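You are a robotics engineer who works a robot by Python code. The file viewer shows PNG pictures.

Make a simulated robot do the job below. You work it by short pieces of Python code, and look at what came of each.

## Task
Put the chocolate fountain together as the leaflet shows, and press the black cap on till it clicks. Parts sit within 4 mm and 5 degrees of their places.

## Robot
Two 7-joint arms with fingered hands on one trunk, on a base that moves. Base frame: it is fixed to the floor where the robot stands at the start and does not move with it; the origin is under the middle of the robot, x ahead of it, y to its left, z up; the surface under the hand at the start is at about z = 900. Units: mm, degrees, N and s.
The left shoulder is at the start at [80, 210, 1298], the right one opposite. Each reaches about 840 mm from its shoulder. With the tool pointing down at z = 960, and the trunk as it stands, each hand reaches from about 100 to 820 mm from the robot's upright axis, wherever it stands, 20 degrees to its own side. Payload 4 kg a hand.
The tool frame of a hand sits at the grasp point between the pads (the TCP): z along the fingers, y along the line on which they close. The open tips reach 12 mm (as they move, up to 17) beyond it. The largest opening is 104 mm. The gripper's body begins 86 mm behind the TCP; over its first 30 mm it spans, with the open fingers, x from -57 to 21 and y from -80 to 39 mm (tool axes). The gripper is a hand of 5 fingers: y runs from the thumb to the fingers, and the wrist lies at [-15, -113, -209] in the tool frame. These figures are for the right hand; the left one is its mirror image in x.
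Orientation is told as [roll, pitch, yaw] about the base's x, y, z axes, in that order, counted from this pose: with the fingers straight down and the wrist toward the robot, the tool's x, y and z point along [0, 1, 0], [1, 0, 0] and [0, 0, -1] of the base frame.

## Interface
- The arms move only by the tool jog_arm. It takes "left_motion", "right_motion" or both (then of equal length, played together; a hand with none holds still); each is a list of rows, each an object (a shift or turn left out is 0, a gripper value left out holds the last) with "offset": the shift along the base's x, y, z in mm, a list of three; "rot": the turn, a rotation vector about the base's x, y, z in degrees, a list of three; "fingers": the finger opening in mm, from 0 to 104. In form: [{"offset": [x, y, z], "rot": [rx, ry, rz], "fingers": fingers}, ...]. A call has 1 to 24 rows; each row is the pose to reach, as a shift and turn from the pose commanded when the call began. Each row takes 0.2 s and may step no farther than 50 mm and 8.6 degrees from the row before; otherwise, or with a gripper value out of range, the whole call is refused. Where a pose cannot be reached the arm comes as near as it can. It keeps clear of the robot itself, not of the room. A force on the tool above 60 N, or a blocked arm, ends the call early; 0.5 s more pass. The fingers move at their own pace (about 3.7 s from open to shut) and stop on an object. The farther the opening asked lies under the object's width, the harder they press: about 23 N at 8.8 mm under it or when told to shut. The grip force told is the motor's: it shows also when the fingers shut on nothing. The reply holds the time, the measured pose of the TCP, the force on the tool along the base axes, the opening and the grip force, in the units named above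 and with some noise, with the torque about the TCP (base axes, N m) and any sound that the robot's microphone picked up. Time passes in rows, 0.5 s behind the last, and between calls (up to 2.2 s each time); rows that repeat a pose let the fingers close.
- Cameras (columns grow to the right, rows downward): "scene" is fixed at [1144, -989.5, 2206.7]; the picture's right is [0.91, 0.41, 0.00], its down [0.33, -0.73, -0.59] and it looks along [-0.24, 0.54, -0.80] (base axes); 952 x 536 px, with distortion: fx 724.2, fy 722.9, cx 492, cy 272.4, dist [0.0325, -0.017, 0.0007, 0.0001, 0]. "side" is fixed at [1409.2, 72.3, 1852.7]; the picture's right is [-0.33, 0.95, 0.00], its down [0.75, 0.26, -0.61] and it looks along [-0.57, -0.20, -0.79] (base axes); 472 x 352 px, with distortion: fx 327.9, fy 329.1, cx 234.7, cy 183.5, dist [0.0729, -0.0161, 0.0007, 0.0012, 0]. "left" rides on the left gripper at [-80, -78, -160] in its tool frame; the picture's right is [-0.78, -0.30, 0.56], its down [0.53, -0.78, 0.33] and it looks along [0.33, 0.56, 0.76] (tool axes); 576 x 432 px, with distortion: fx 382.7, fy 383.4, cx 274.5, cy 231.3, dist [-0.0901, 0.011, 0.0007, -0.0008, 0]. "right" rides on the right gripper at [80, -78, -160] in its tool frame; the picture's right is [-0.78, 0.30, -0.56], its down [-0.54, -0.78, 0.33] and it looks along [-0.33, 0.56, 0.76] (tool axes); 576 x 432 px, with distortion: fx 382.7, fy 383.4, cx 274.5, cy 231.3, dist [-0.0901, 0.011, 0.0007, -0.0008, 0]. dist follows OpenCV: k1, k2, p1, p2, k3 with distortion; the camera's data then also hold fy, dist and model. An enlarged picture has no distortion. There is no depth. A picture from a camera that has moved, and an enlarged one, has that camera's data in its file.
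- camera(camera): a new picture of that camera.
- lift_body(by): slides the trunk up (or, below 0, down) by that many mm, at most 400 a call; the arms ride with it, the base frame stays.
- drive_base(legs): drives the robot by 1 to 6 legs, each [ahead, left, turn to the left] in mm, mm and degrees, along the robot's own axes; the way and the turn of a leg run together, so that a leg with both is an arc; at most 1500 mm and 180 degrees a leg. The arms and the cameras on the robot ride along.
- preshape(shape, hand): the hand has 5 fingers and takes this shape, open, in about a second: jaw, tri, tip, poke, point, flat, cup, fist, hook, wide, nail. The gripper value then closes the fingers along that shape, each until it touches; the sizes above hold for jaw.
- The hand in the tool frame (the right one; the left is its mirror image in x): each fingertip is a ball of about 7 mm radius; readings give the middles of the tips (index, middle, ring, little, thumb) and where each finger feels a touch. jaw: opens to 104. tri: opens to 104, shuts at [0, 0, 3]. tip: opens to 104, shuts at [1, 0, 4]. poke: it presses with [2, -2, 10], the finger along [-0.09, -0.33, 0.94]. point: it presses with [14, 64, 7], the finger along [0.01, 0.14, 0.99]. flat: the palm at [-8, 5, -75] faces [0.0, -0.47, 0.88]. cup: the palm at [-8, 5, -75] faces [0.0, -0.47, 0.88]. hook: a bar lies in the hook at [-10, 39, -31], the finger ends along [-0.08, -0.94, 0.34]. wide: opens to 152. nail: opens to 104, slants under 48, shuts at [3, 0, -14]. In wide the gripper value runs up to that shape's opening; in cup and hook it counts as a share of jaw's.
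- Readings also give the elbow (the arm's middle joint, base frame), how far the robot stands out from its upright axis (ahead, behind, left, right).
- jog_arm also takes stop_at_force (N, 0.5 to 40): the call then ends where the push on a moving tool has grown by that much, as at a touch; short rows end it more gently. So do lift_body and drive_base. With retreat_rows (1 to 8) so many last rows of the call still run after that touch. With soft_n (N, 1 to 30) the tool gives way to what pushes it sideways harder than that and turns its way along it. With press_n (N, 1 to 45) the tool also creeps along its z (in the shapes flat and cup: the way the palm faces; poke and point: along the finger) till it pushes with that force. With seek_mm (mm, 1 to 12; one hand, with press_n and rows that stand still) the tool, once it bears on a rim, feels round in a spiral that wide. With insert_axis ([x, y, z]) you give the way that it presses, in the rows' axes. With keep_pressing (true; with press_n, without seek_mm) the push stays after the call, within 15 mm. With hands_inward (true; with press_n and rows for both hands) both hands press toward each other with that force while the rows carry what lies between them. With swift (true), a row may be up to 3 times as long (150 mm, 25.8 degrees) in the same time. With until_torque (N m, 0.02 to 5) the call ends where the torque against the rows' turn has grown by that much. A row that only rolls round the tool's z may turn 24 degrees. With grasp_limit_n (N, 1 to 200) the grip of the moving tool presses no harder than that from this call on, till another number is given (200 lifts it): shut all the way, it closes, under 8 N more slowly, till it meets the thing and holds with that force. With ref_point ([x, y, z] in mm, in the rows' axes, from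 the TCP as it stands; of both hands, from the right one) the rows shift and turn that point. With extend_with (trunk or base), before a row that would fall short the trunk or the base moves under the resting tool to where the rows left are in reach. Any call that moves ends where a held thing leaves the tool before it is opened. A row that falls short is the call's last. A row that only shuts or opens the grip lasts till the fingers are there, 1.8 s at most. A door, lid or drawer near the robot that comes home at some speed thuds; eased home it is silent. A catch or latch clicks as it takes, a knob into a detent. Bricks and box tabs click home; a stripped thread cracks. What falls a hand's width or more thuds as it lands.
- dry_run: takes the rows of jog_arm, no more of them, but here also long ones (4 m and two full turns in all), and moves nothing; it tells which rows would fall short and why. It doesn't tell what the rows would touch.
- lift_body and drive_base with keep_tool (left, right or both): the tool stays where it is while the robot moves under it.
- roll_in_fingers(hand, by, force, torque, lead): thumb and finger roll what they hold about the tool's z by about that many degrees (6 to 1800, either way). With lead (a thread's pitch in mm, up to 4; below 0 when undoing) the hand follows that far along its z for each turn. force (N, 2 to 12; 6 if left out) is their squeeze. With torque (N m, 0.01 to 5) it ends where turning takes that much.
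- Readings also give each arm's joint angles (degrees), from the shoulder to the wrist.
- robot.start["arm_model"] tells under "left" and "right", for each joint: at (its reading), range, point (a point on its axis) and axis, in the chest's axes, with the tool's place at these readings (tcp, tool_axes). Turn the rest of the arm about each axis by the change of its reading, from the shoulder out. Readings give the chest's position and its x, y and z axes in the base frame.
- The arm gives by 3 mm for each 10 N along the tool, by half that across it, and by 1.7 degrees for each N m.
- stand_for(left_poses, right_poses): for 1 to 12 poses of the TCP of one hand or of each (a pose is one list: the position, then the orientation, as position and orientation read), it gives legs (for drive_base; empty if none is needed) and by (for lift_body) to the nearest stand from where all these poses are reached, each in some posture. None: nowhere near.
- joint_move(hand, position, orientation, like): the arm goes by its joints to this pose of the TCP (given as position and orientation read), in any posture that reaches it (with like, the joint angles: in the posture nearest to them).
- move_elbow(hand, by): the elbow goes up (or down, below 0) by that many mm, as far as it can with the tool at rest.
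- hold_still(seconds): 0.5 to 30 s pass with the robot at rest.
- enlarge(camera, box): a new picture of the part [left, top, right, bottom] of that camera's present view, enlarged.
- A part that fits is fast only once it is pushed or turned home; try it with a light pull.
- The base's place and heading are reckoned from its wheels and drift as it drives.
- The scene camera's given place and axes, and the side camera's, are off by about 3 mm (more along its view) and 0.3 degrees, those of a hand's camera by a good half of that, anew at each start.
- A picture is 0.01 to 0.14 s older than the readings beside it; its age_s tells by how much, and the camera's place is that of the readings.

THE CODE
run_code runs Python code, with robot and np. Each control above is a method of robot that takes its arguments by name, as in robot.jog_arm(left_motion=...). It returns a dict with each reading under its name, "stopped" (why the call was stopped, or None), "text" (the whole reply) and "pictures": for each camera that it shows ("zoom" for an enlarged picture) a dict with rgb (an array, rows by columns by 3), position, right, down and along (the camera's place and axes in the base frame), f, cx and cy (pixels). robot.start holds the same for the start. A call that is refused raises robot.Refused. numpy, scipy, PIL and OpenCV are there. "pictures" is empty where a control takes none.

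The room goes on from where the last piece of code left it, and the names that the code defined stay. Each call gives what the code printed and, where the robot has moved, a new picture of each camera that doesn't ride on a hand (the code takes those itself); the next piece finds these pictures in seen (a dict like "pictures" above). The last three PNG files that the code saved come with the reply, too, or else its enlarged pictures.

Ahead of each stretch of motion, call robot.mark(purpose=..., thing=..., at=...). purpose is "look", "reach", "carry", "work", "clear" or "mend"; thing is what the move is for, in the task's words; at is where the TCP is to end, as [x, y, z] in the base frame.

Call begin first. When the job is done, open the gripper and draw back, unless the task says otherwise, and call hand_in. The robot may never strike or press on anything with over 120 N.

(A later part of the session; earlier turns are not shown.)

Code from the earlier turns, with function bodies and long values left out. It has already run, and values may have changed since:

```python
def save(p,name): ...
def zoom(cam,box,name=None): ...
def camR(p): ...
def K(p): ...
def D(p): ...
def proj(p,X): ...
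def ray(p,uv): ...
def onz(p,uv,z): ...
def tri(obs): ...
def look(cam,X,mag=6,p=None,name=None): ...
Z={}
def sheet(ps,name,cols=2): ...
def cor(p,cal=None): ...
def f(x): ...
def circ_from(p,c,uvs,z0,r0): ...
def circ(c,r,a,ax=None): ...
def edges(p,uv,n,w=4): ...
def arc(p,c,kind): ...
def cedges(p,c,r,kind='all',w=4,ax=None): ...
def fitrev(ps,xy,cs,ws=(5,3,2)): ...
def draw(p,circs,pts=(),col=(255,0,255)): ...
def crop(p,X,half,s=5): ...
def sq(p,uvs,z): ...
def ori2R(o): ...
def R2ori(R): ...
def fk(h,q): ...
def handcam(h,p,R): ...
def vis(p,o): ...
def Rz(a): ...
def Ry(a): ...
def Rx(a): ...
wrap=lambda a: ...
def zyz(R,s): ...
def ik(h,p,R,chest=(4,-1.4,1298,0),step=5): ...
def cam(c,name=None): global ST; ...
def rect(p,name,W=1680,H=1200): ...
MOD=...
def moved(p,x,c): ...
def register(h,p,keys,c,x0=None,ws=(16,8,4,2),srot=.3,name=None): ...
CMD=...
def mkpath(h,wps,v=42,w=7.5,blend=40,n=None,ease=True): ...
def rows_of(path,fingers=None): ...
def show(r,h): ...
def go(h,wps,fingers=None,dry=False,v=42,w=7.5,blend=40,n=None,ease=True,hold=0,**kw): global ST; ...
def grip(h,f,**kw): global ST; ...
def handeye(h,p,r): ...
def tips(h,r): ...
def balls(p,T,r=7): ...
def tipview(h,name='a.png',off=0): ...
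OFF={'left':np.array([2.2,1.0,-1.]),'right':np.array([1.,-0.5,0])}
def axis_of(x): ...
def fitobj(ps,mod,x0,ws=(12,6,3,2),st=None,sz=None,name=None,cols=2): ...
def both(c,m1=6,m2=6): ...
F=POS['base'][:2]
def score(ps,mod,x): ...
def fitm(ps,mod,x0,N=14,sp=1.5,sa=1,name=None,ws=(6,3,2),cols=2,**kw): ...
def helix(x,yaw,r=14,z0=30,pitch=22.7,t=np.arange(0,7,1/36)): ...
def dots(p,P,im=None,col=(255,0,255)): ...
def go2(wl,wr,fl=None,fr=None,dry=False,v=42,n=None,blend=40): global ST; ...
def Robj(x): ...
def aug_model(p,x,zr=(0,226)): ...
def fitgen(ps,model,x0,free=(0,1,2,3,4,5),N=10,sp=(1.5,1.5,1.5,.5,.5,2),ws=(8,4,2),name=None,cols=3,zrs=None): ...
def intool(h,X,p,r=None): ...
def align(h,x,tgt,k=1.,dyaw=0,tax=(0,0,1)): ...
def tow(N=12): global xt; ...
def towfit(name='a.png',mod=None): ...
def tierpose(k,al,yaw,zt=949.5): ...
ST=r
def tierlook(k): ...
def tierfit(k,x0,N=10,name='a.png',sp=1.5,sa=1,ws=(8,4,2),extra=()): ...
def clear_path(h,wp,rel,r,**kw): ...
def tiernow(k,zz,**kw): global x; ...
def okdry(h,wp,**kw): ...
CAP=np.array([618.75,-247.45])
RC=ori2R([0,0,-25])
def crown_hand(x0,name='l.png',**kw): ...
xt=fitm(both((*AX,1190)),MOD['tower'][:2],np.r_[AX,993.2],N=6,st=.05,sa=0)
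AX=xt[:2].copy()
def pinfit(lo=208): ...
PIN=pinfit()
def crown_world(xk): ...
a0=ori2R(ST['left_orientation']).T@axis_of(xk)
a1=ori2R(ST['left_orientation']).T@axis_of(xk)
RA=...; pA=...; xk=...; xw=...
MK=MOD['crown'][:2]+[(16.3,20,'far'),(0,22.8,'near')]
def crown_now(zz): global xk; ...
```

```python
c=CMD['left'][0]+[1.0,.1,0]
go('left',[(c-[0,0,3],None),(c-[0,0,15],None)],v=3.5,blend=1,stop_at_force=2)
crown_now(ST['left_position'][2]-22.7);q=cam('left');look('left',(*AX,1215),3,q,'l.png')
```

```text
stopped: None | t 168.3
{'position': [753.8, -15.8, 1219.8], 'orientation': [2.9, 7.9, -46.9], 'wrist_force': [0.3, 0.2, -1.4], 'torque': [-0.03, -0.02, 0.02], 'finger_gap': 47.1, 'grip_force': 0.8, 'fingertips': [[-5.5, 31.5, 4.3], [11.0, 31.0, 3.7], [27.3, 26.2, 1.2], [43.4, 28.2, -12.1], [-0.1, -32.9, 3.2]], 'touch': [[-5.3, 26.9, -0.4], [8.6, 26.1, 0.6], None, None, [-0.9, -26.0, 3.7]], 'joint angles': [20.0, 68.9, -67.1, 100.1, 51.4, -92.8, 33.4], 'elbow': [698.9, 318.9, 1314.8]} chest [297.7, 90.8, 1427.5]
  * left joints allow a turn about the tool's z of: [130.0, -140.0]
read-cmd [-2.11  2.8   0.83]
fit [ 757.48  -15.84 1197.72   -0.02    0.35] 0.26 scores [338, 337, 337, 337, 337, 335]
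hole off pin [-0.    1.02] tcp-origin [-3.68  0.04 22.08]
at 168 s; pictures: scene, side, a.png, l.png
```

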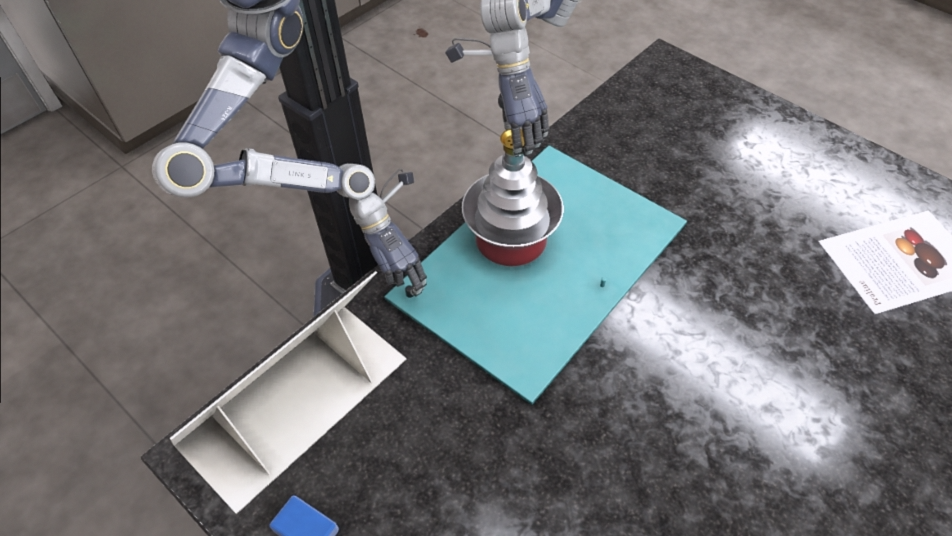

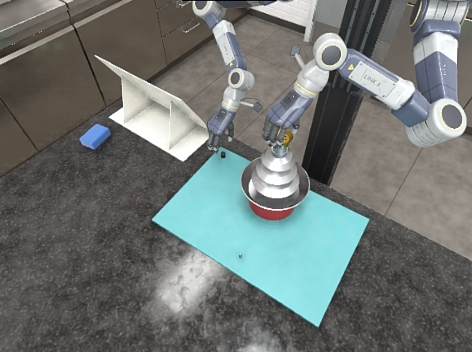

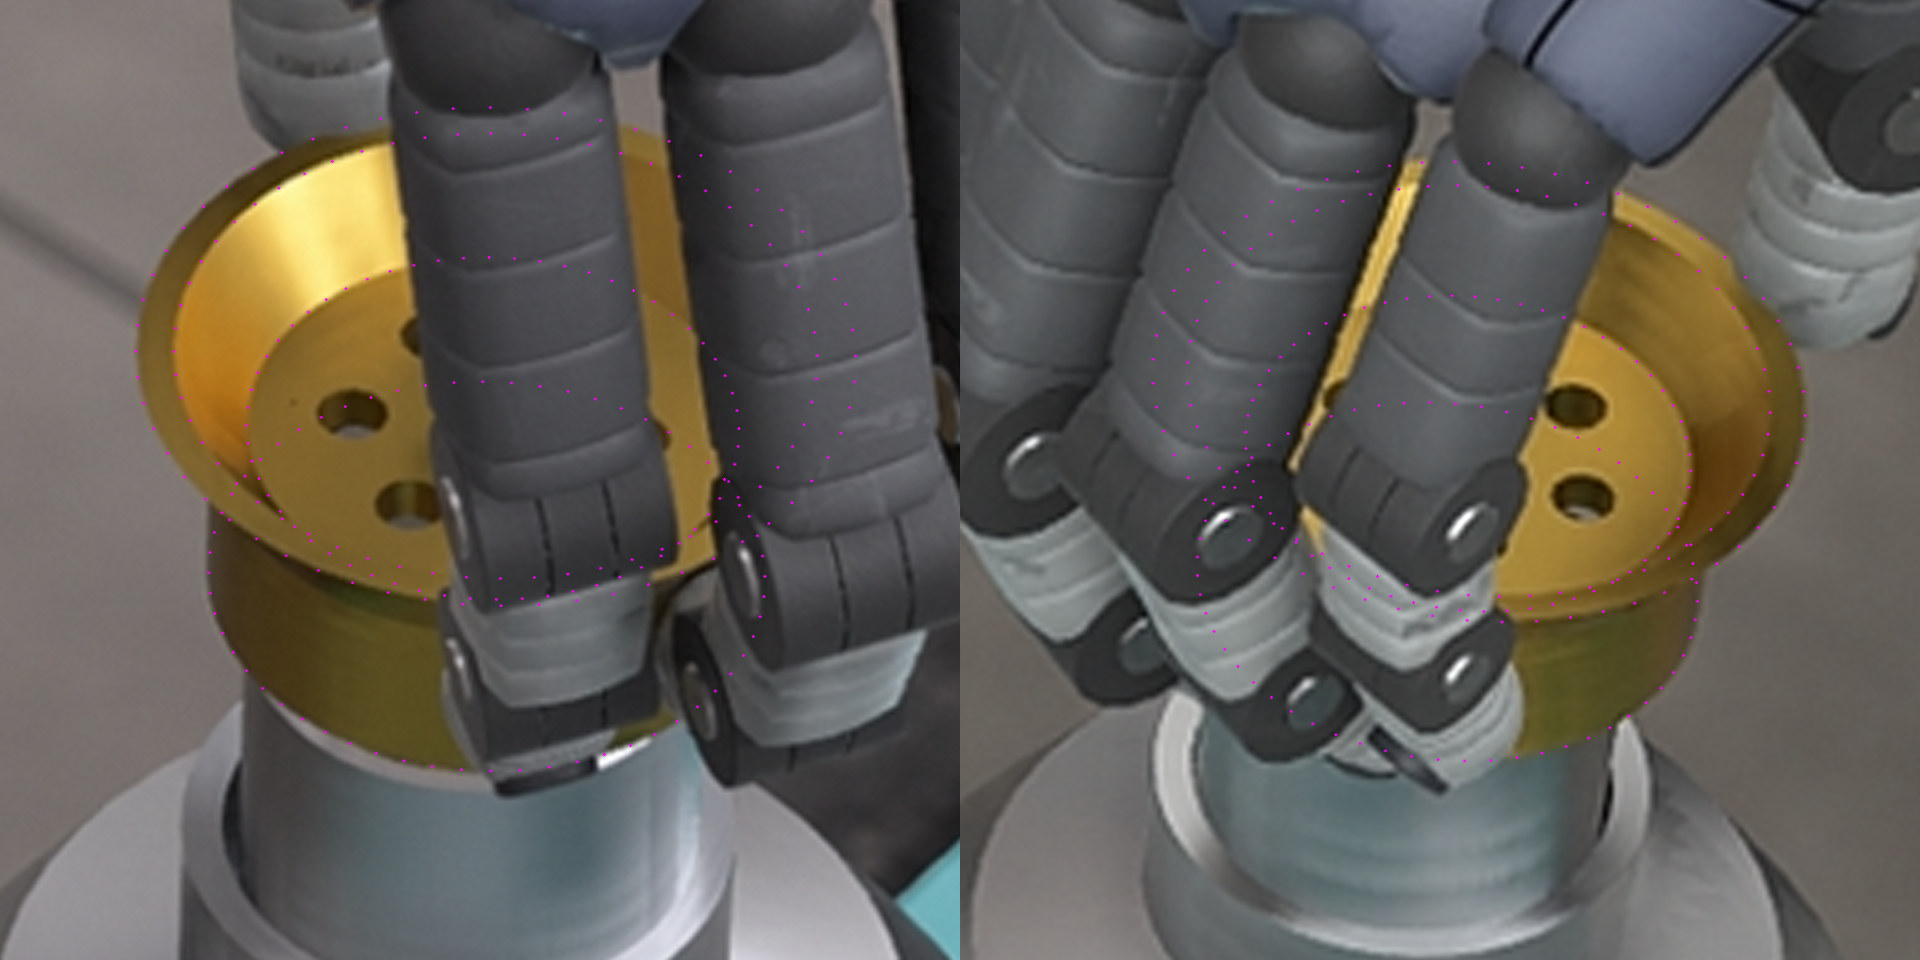

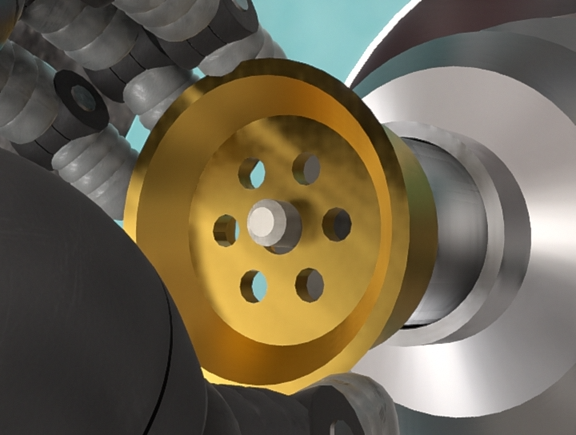

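```python
c=CMD['left'][0]+np.r_[AX-xk[:2],0]
go('left',[(c-[0,0,1.5],None),(c-[0,0,16.5],None)],v=3,blend=.7,stop_at_force=2.5)
crown_now(ST['left_position'][2]-22.2);q=cam('left');look('left',(*AX,1200),3,q,'l.png')
```

```text
stopped: None | t 170.0
{'position': [754.7, -17.0, 1204.6], 'orientation': [2.9, 7.9, -46.9], 'wrist_force': [0.7, 0.3, 0.0], 'torque': [0.0, -0.01, -0.02], 'finger_gap': 47.0, 'grip_force': 0.6, 'fingertips': [[-5.5, 31.5, 4.3], [11.0, 31.0, 3.7], [27.3, 26.2, 1.2], [43.4, 28.2, -12.1], [0.5, -32.3, 3.4]], 'touch': [[-5.3, 26.1, -0.2], [9.3, 26.3, 0.6], None, None, [-1.3, -26.2, 3.0]], 'joint angles': [20.5, 66.8, -68.9, 100.1, 49.3, -91.0, 33.2], 'elbow': [692.0, 320.5, 1302.1]} chest [297.6, 90.7, 1427.5]
  * left joints allow a turn about the tool's z of: [130.0, -150.0]
read-cmd [-1.07  3.13  2.13]
fit [ 757.28  -16.79 1181.82    0.11   -0.08] 0.26 scores [340, 338, 337, 337, 336, 335]
hole off pin [-0.17 -0.02] tcp-origin [-2.58 -0.21 22.78]
at 170 s; pictures: scene, side, a.png, l.png
```

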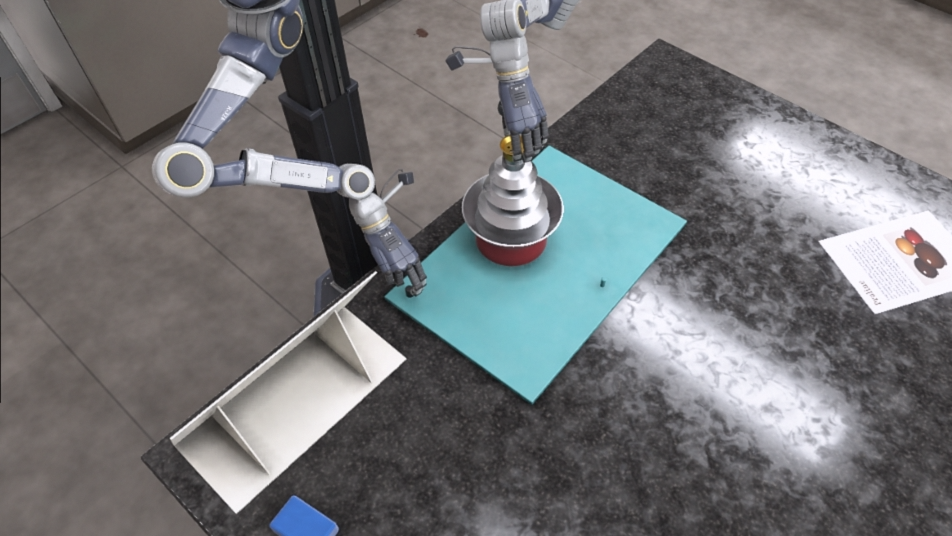

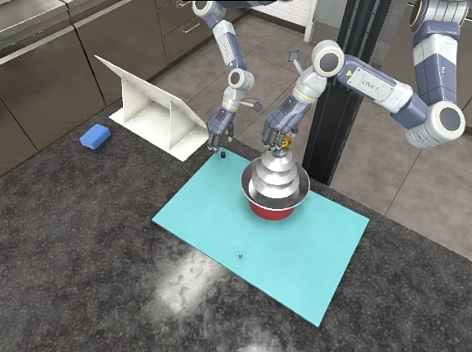

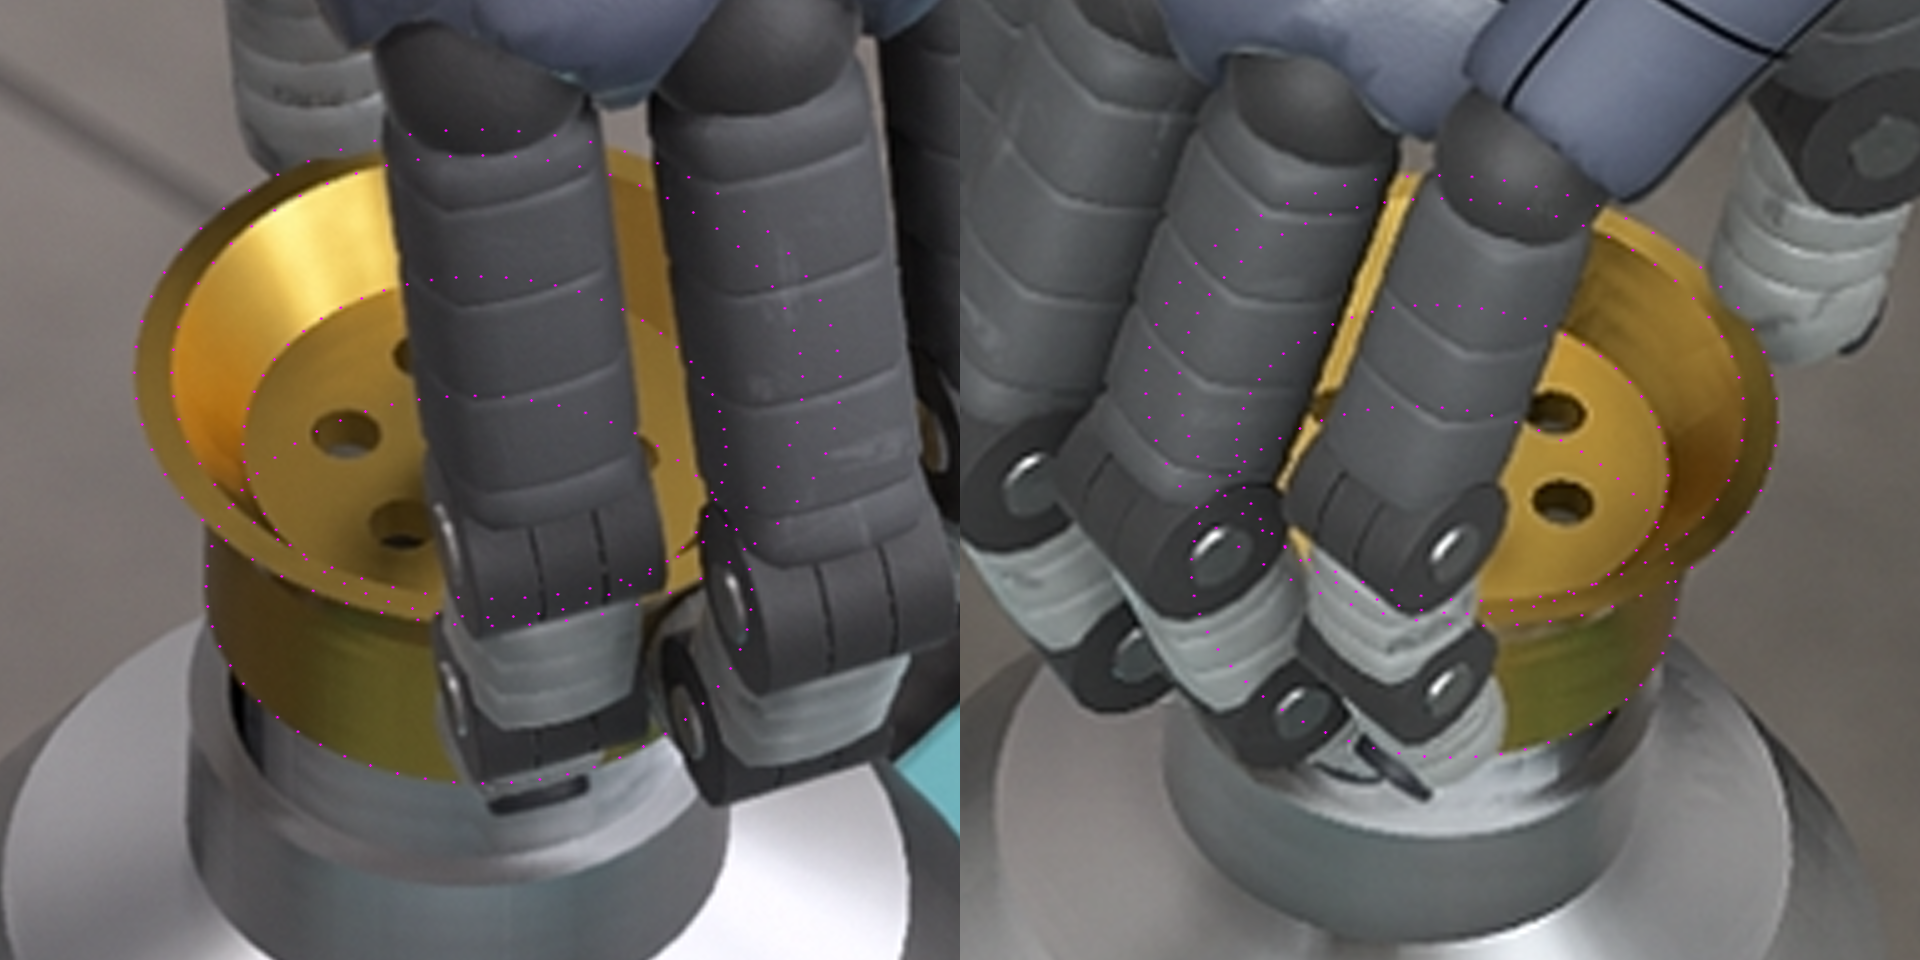

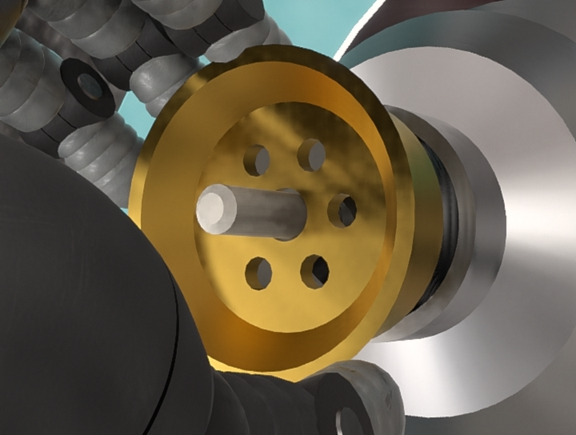

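```python
def cap_model(p,x,zr=(0,300)):
    c=Robj(x).T@(p['position']-x[:3]);a0=np.arctan2(c[1],c[0]);el=np.arctan2(c[2]-20,np.hypot(*c[:2]));P=[];T=[];r=9.6
    for s in(-1,1):
        for zz in np.arange(1,19,.6): a=a0+s*np.arccos(r/np.hypot(*c[:2]));P.append([r*np.cos(a),r*np.sin(a),zz]);T.append([0,0,1])
    for a in a0+np.radians(np.arange(-80,81,4)): P.append([r*np.cos(a),r*np.sin(a),0]);T.append([-np.sin(a),np.cos(a),0])
    for d in np.radians(np.arange(100,261,4)):
        a=a0+d;ph=np.arctan2(-np.cos(d)*np.cos(el),np.sin(el));rr=r-3+3*np.cos(ph)
        P.append([rr*np.cos(a),rr*np.sin(a),19+3*np.sin(ph)]);T.append([-np.sin(a),np.cos(a),0])
    P=np.array(P);T=np.array(T,float);m=(P[:,2]>=zr[0])&(P[:,2]<=zr[1]);return P[m],T[m]
xc0=fitgen([Z['cap',k] for k in('scene','side','right')],cap_model,np.r_[CAP,911,0,0,0],free=(0,1,2),N=5,name='b.png')
def cap_hand(x0,free=(0,1,2),name='r.png'):
    p=cam('right');zq=look('right',x0[:3]+[0,0,12],4,p)
    xh=fitgen([zq],cap_model,x0,free=free,N=14,ws=(24,12,6,3),name=name,cols=1);t=intool('right',xh[:3]+axis_of(xh)*15,p);print('in tool',t);return xh,t
xh,t=cap_hand(xc0,free=(0,1));print(RC.T@(xc0[:3]+[0,0,15]-ST['right_position']-OFF['right']))
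```

```text
fit [ 618.84 -247.65  911.3     0.      0.      0.  ] [331, 331, 331, 330, 330]
fit [ 617.73 -246.79  911.3     0.      0.      0.  ] [59, 59, 59, 59, 59, 59]
in tool [ 3.8   0.69 47.33]
[ 2.78  0.4  47.3 ]
at 170 s; pictures: r.png
```

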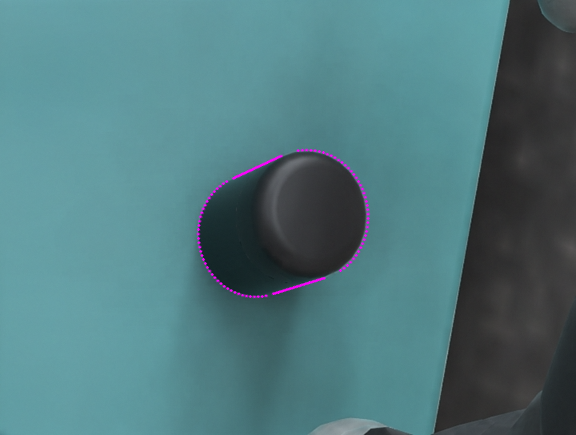

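```python
c=CMD['left'][0];WL=np.array([735,185,1255.]);GC=CMD['right'][0]+RC@[2.4,-.2,43.6]
wl=[(c+[0,0,75],None),(c+[-8,70,75],None),(WL,(0,0,-60))];wr=[(GC,None)]
if go2(wl,wr,None,34,dry=True,v=36,blend=25):
    robot.mark(purpose='clear',thing='crown',at=WL.tolist())
    grip('left',76)
    robot.mark(purpose='reach',thing='black cap',at=GC.tolist())
    go2(wl,wr,None,34,v=36,blend=25)
    crown_now(1181.5);PIN=pinfit(204);print(PIN)
    xh,t=cap_hand(xc0,free=(0,1));print(RC.T@(xc0[:3]+[0,0,15]-ST['right_position']-OFF['right']))
    q=cam('left','l.png')
```

```text
9 every row is in reach
left fingertips at the last pose, as now bent (base frame): [[744.0, 157.0, 1253.0], [758.0, 166.0, 1253.0], [770.0, 179.0, 1256.0], [785.0, 185.0, 1269.0], [717.0, 215.0, 1253.0]]
right fingertips at the last pose, as now bent (base frame): [[656.0, -254.0, 926.0], [649.0, -271.0, 926.0], [601.0, -266.0, 986.0], [596.0, -276.0, 992.0], [583.0, -230.0, 927.0]]
stopped: None | t 171.2
{'position': [754.6, -16.8, 1204.6], 'orientation': [2.9, 7.9, -46.9], 'wrist_force': [0.3, 0.5, 0.6], 'mean force': [0.12, 0.02, 0.33], 'torque': [-0.03, -0.02, 0.0], 'finger_gap': 79.4, 'grip_force': 0.1, 'fingertips': [[-6.2, 45.6, 3.7], [10.7, 44.4, 3.6], [27.7, 46.4, -0.3], [42.8, 43.9, -12.9], [-0.2, -45.9, 3.6]], 'joint angles': [20.5, 66.8, -68.9, 100.1, 49.3, -91.1, 33.2], 'elbow': [692.0, 320.5, 1302.1]} chest [297.7, 90.7, 1427.5]
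  * left joints allow a turn about the tool's z of: [130.0, -150.0]
stopped: None | t 173.6
{'position': [733.2, 187.7, 1257.7], 'orientation': [-0.1, -0.4, -59.8], 'wrist_force': [1.3, -0.4, 0.1], 'torque': [0.02, 0.01, -0.02], 'finger_gap': 79.3, 'grip_force': 0.0, 'fingertips': [[-6.2, 45.6, 3.7], [10.7, 44.4, 3.6], [27.7, 46.4, -0.3], [42.9, 47.8, -13.6], [-0.6, -45.5, 2.0]], 'joint angles': [63.8, 55.5, -53.6, 120.1, 75.2, -97.9, -6.4], 'elbow': [568.7, 470.1, 1247.7]} chest [296.3, 91.5, 1429.2]
  * left joints allow a turn about the tool's z of: [160.0, -120.0]
  * right joints allow a turn about the tool's z of: [130.0, -330.0]
read-cmd [-1.8  2.7  2.7]
stopped: None | t 173.6
{'position': [617.1, -247.8, 931.2], 'orientation': [0.1, 0.1, -24.5], 'wrist_force': [0.0, 0.0, -0.2], 'torque': [-0.05, -0.03, -0.02], 'finger_gap': 32.6, 'grip_force': 0.0, 'fingertips': [[9.4, 24.1, 4.0], [-8.5, 24.4, 3.5], [-24.1, -7.3, -56.6], [-36.2, -7.6, -61.6], [-0.2, -25.3, 2.4]], 'joint angles': [76.2, 56.2, -135.8, 100.2, -2.0, -50.4, 87.5], 'elbow': [300.3, -389.3, 1274.0]} chest [296.3, 91.5, 1429.2]
  * left joints allow a turn about the tool's z of: [160.0, -120.0]
  * right joints allow a turn about the tool's z of: [130.0, -330.0]
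read-cmd [-0.38 -3.03 -0.2 ]
fit [ 757.23  -16.66 1181.96    0.15   -0.06] 0.14 scores [614, 613, 613, 612, 612, 612]
hole off pin [-0.21  0.11] tcp-origin [-24.03 204.36  75.74]
fit [757.54 -16.78 993.74   0.     0.   -13.  ] [96, 96, 96, 96, 96, 96]
[757.54 -16.78]
fit [ 618.84 -248.08  911.3     0.      0.      0.  ] [65, 65, 65, 65, 65, 65]
in tool [ 0.52 -0.03  5.32]
[0.36 0.43 4.9 ]
at 174 s; pictures: scene, side, a.png, r.png, l.png
```

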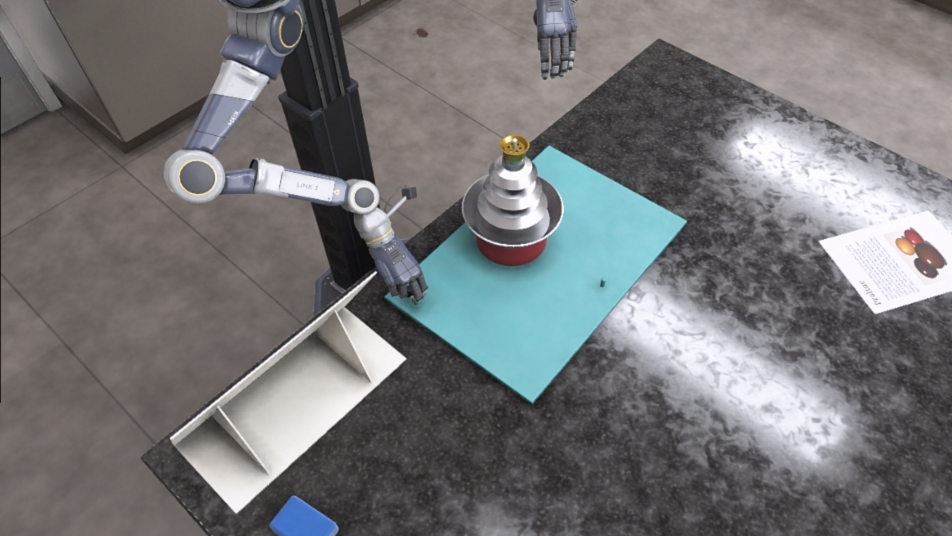

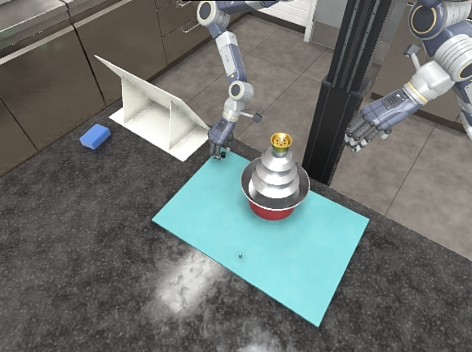

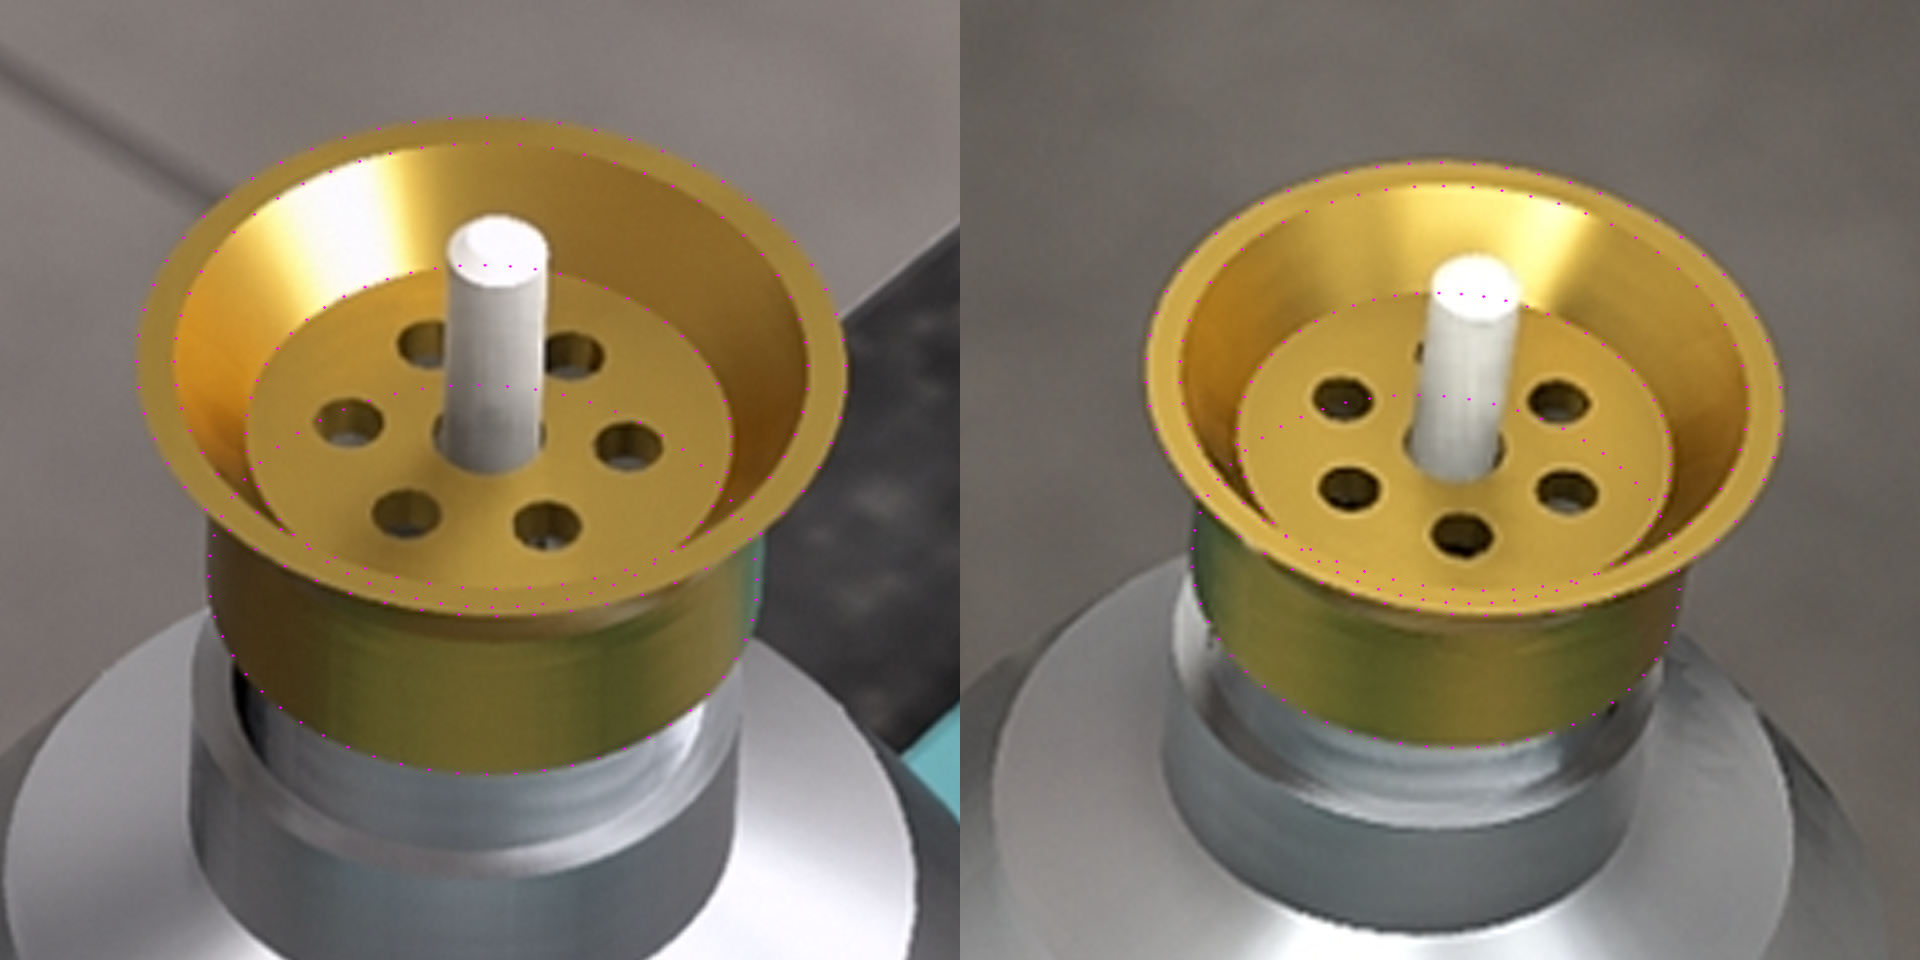

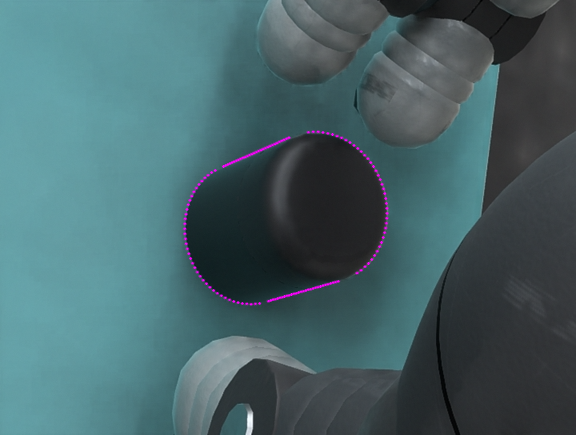

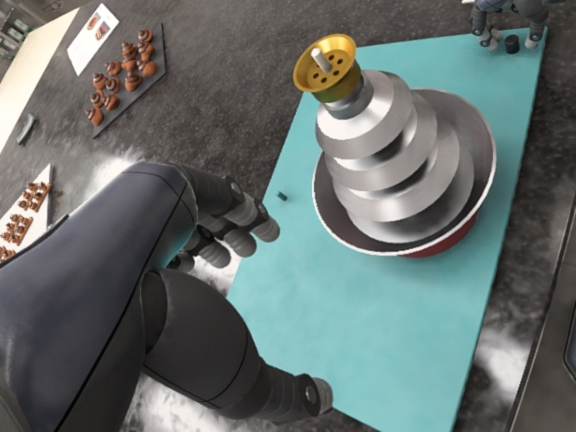

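```python
go('right',[(CMD['right'][0]-[0,0,2.2],(0,-2,-25))],n=1,fingers=30)
grip('right',3,grasp_limit_n=6)
xh,t=cap_hand(xc0,free=(0,1),name=None)
if sum(t is not None for t in ST.get('right_touch',[]))>=2:
    robot.mark(purpose='carry',thing='black cap',at=[*PIN,1220])
    go('right',[(CMD['right'][0]+[0,0,28],None)],v=10)
xh,t=cap_hand(xh+[0,0,28,0,0,0],free=(0,1,2,3,4))
```

```text
stopped: None | t 174.3
{'position': [617.8, -247.5, 927.6], 'orientation': [-0.1, -2.0, -24.6], 'wrist_force': [0.3, 0.3, 1.3], 'torque': [-0.03, -0.02, -0.01], 'finger_gap': 31.5, 'grip_force': 0.1, 'fingertips': [[8.5, 22.7, 3.0], [-8.6, 21.8, 3.9], [-25.2, -7.1, -57.5], [-35.7, -8.0, -63.1], [-0.7, -20.0, 2.3]], 'joint angles': [78.0, 54.7, -137.1, 99.9, -6.7, -50.2, 89.1], 'elbow': [293.2, -381.7, 1268.2]} chest [295.8, 92.0, 1429.2]
  * right joints allow a turn about the tool's z of: [130.0, -330.0]
read-cmd [ 0.32 -2.73 -1.6 ]
stopped: None | t 175.8
{'position': [617.8, -247.7, 927.5], 'orientation': [-0.1, -1.8, -24.7], 'wrist_force': [0.1, -0.3, -1.1], 'mean force': [0.13, 0.05, 0.41], 'torque': [-0.03, 0.0, -0.01], 'finger_gap': 12.2, 'grip_force': 6.2, 'fingertips': [[8.8, 11.0, 4.2], [-9.1, 11.7, 4.2], [-24.4, -6.8, -60.7], [-36.2, -8.2, -66.0], [-0.2, -15.1, 3.3]], 'touch': [[6.6, 7.2, 2.7], [-5.3, 8.2, 4.0], None, None, [-0.2, -8.8, 2.0]], 'joint angles': [78.0, 54.8, -137.1, 99.9, -6.7, -50.2, 89.1], 'elbow': [293.2, -381.7, 1268.2]} chest [296.1, 92.0, 1429.2]
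  * right joints allow a turn about the tool's z of: [130.0, -330.0]
fit [ 616.81 -248.2   911.3     0.      0.      0.  ] [74, 72, 72, 72, 72, 71]
in tool [ 0.69 -0.75  1.94]
stopped: None | t 177.1
{'position': [617.9, -246.3, 955.8], 'orientation': [0.1, -2.0, -24.6], 'wrist_force': [0.4, -0.1, 0.0], 'torque': [-0.02, -0.02, 0.02], 'finger_gap': 12.2, 'grip_force': 5.9, 'fingertips': [[8.8, 11.0, 4.2], [-9.1, 11.7, 4.2], [-24.6, -3.6, -66.1], [-36.8, -4.0, -70.8], [-0.2, -15.1, 3.3]], 'touch': [[5.2, 7.4, 3.2], [-5.8, 7.8, 3.1], None, None, [-0.3, -9.0, 1.2]], 'joint angles': [77.5, 58.4, -135.5, 105.5, -2.9, -53.3, 87.8], 'elbow': [295.0, -393.7, 1279.9]} chest [297.5, 92.9, 1428.3]
  * right joints allow a turn about the tool's z of: [100.0, -330.0]
read-cmd [ 0.42 -1.53 -1.4 ]
fit [ 618.   -246.36  937.22    0.9    -4.53    0.  ] [88, 88, 88, 88, 87, 87]
in tool [-1.53 -0.13  3.8 ]
at 177 s; pictures: scene, side, r.png
```

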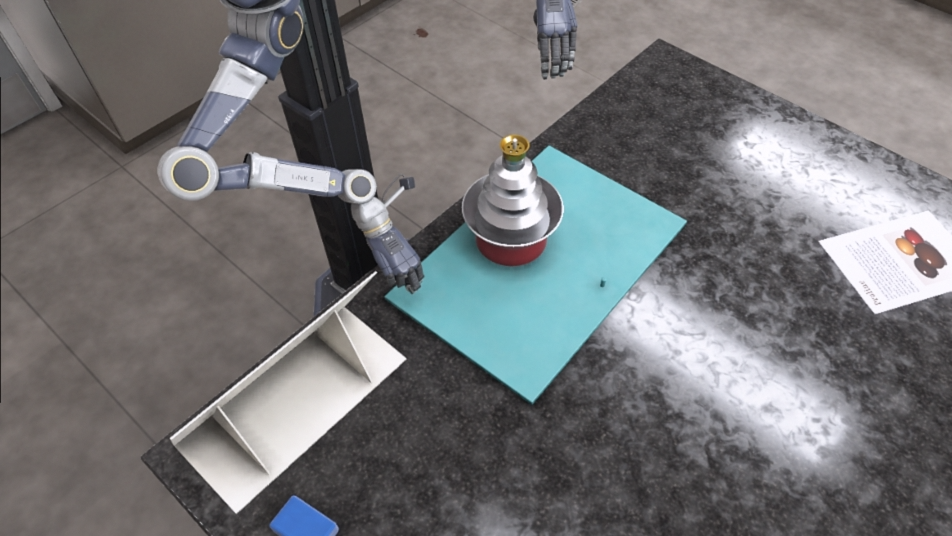

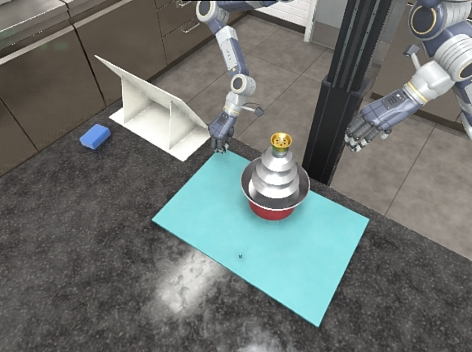

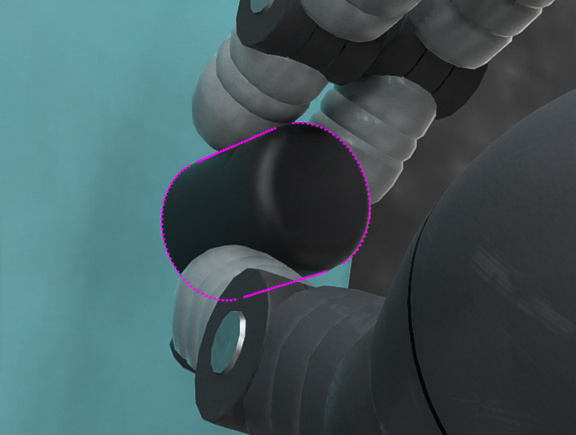

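```python
c=CMD['right'][0];RP=ori2R([0,-2,15]);H=np.r_[PIN,1228+17.5]-RP@[0,-.8,0]-OFF['right']+[-.5,1.2,1.2]
wp=[(c+[0,0,150],None),(np.r_[c[:2]*.55+H[:2]*.45,H[2]+22],RP),(H+[0,0,22],None),(H,None)]
clear_path('right',wp,np.array([0,0,-18.]),35,blend=50)
def reg_crown(h,mag):
    p=cam(h);zq=look(h,(*PIN,1212),mag,p);edges(zq,np.zeros((1,2)),np.ones((1,2)))
    mod=MOD['crown'][:2]+[(16.3,20,'far'),(0,22.8,(-60,60))]+[(1129.8-XK[2]+m[0],m[1],(-80,80)) for m in MOD['small'][3:]][:0]
    xx=fitm([zq],mod,XK,N=10,sp=1.5,sa=0,st=.02,ws=(16,8,4,2));return moved(zq,np.r_[XK[:3]-xx[:3],0,0,0],np.zeros(3))
XK=xk.copy()
if okdry('right',wp,v=34,blend=50):
    go('right',wp,v=34,blend=50)
    zl=reg_crown('left',4);zr=reg_crown('right',2.8);ps=both((*PIN,1225))
    xc=fitgen([zl,zr],cap_model,np.r_[PIN,1228,0,0,0],free=(0,1,2,3,4),N=14,ws=(20,10,5,3),name='a.png',cols=2)
    sheet([dots(q,cap_model(cor(q),xc)[0]@Robj(xc).T+xc[:3]) for q in[crop(p,(*PIN,1225),h,s) for p,h,s in zip(ps,(120,96),(4,5))]],'b.png')
```

```text
lowest rim z while crossing the tip 1228.727919597362 lowest near bowl 1228.727919597362
every row is in reach
stopped: None | t 180.9
{'position': [756.6, -15.6, 1244.5], 'orientation': [-0.1, -1.9, 15.1], 'wrist_force': [-0.2, -0.2, -0.2], 'torque': [0.02, -0.03, 0.01], 'finger_gap': 12.2, 'grip_force': 6.7, 'fingertips': [[8.8, 11.0, 4.2], [-9.1, 11.7, 4.2], [-24.6, -3.6, -66.1], [-36.8, -4.0, -70.8], [-0.2, -15.1, 3.3]], 'touch': [[5.8, 6.7, 3.3], [-5.7, 8.2, 3.7], None, None, [0.5, -9.4, 2.3]], 'joint angles': [26.2, 97.6, -90.9, 105.7, 64.6, -63.5, 58.1], 'elbow': [531.2, -338.4, 1469.3]} chest [298.1, 91.5, 1428.0]
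  * right joints allow a turn about the tool's z of: [150.0, -190.0]
read-cmd [-0.02 -0.23 -2.23]
fit [ 757.22  -16.78 1183.01    0.15   -0.06] 0.02 scores [263, 263, 263, 263, 263, 263]
fit [ 754.78  -17.72 1181.99    0.15   -0.06] 0.03 scores [182, 182, 182, 181, 181, 181]
fit [ 758.13  -14.65 1229.2     1.01   -0.94    0.  ] [130, 130, 130, 130, 130, 129]
at 181 s; pictures: scene, side, a.png, b.png
```

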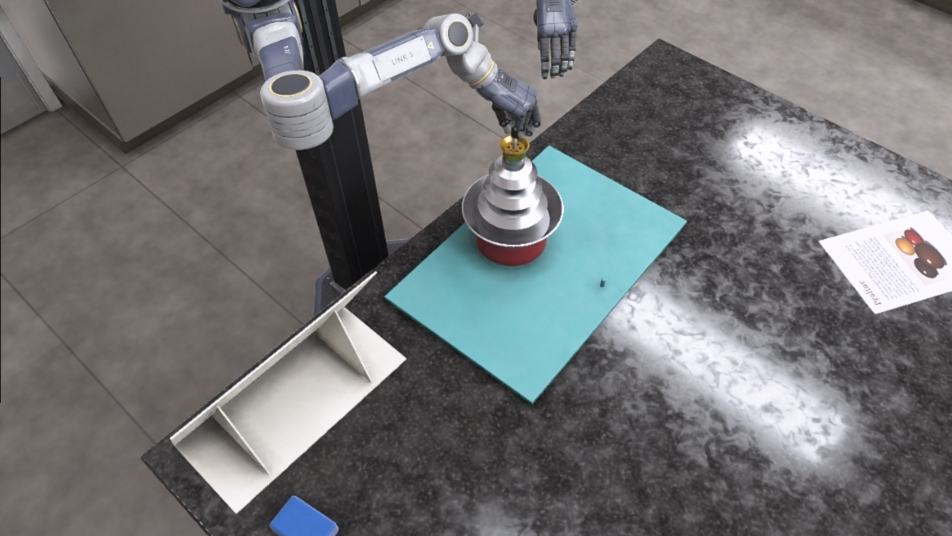

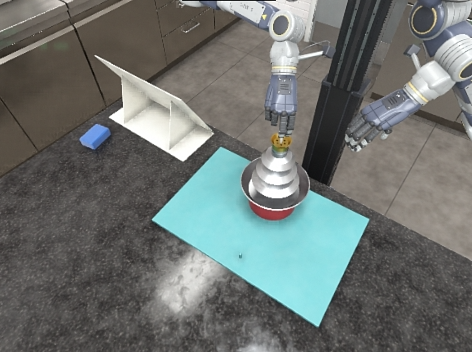

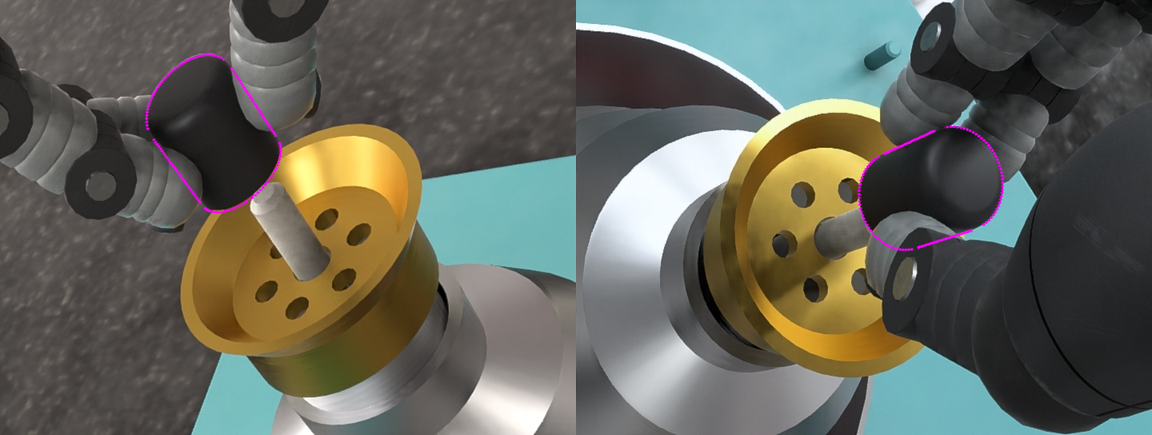

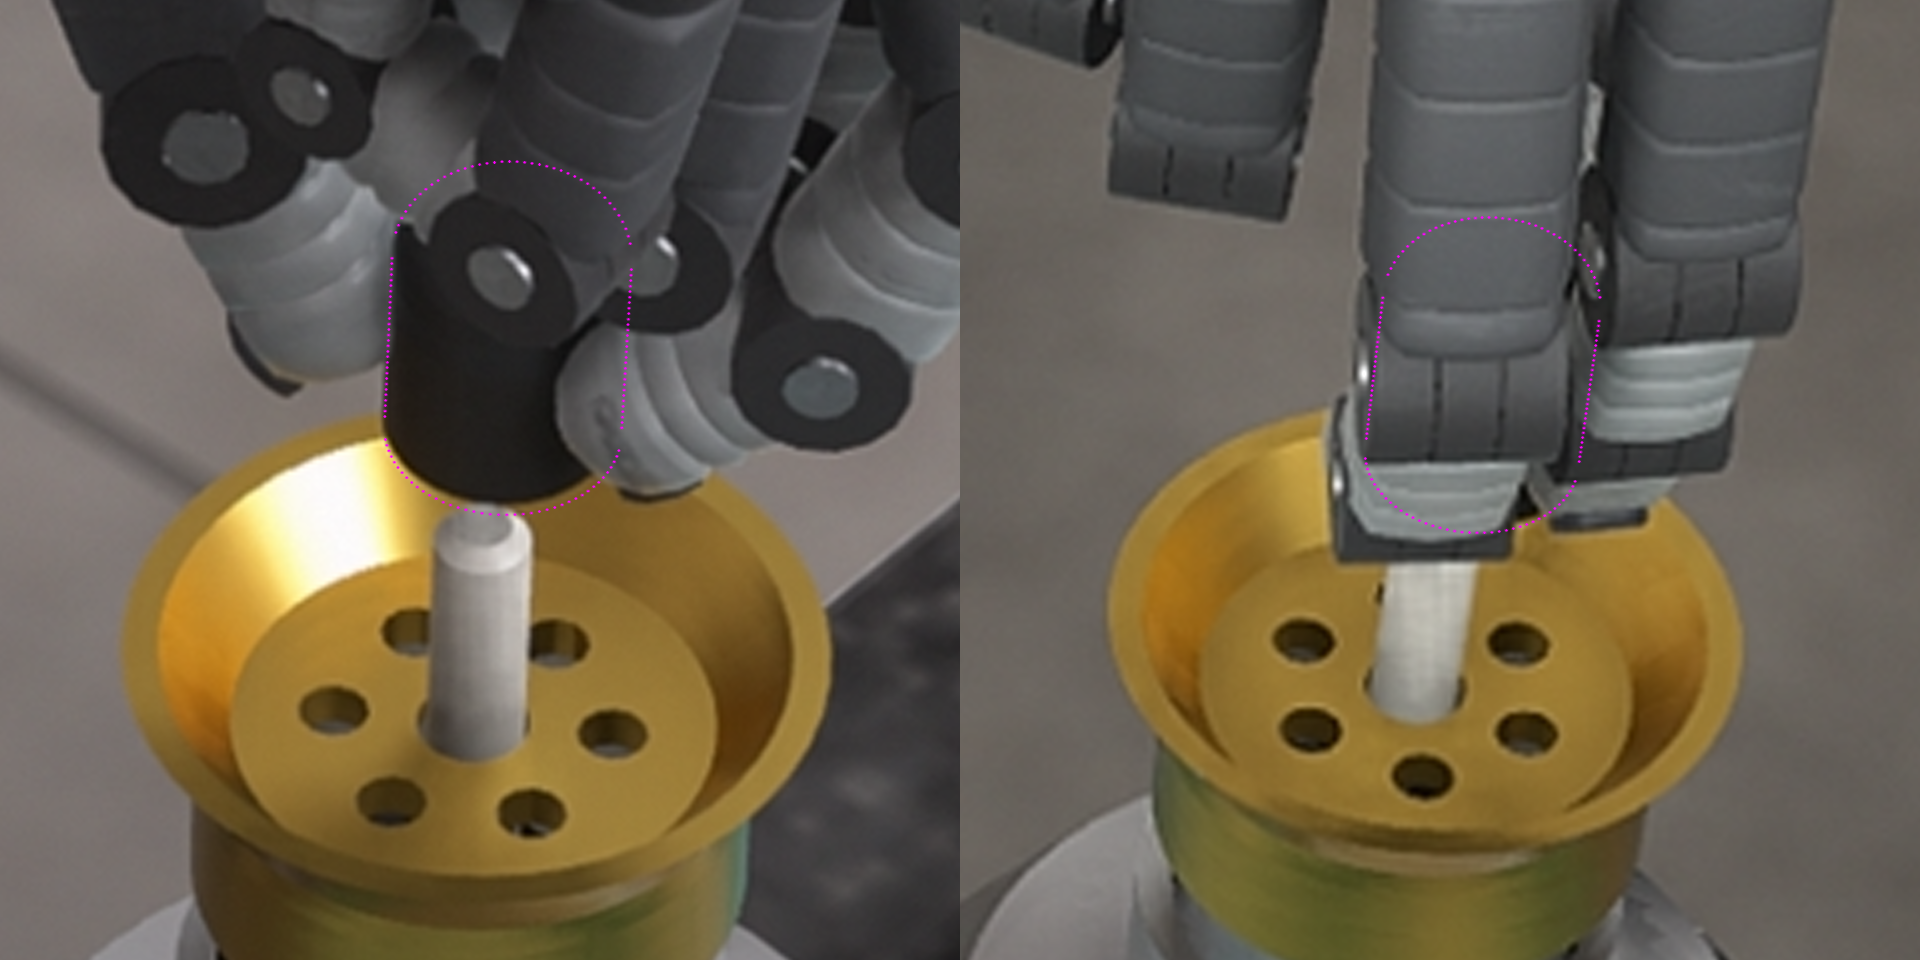

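```python
def cap_now(zz,free=(0,1,2,3,4)):
    global xc
    zl=reg_crown('left',4);zr=reg_crown('right',2.8);ps=both((*PIN,1220))
    xc=fitgen([zl,zr,ps[0]],cap_model,np.r_[PIN,zz,0,0,0],free=free,N=14,ws=(20,10,5,3),zrs=[(0,30),(0,30),(0,16)])
    sheet([dots(q,cap_model(cor(q),xc)[0]@Robj(xc).T+xc[:3]) for q in[zl,zr,crop(ps[0],(*PIN,1215),110,2)]],'a.png',3)
    print('off pin',xc[:2]-PIN,'tcp-origin',np.array(ST['right_position'])-xc[:3])
cap_now(1229)
c=CMD['right'][0]+np.r_[PIN-xc[:2],1222-xc[2]]
go('right',[(c,None)],n=2)
cap_now(1222)
```

```text
fit [ 757.22  -16.79 1183.      0.15   -0.06] 0.03 scores [266, 266, 266, 266, 266, 266]
fit [ 754.78  -17.72 1181.98    0.15   -0.06] 0.05 scores [179, 179, 179, 178, 54, 52]
fit [ 757.94  -14.5  1229.81   -0.28   -0.45    0.  ] [176, 175, 174, 174, 172, 170]
off pin [0.39 2.28] tcp-origin [-1.34 -1.1  14.69]
stopped: None | t 181.6
{'position': [756.3, -19.9, 1236.2], 'orientation': [0.0, -2.0, 15.1], 'wrist_force': [0.3, 0.2, -0.3], 'torque': [-0.01, 0.02, 0.02], 'finger_gap': 12.2, 'grip_force': 6.3, 'fingertips': [[8.8, 11.0, 4.2], [-9.1, 11.7, 4.2], [-24.6, -3.6, -66.1], [-36.8, -4.0, -70.8], [-0.2, -15.1, 3.3]], 'touch': [[6.7, 7.3, 2.9], [-5.8, 8.3, 2.9], None, None, [0.1, -9.3, 1.6]], 'joint angles': [27.0, 96.7, -91.6, 106.1, 63.4, -62.8, 58.1], 'elbow': [526.3, -343.8, 1463.2]} chest [298.2, 91.7, 1427.9]
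  * right joints allow a turn about the tool's z of: [150.0, -190.0]
read-cmd [ 0.08 -2.25 -2.71]
fit [ 758.51  -16.59 1181.98    0.15   -0.06] 0.01 scores [257, 257, 257, 257, 257, 257]
fit [ 754.72  -18.76 1180.55    0.15   -0.06] 0.02 scores [171, 171, 170, 170, 64, 50]
fit [ 757.38  -18.35 1222.78    0.53   -0.65    0.  ] [174, 173, 172, 172, 172, 171]
off pin [-0.16 -1.57] tcp-origin [-1.08 -1.55 13.42]
at 182 s; pictures: scene, side, a.png
```

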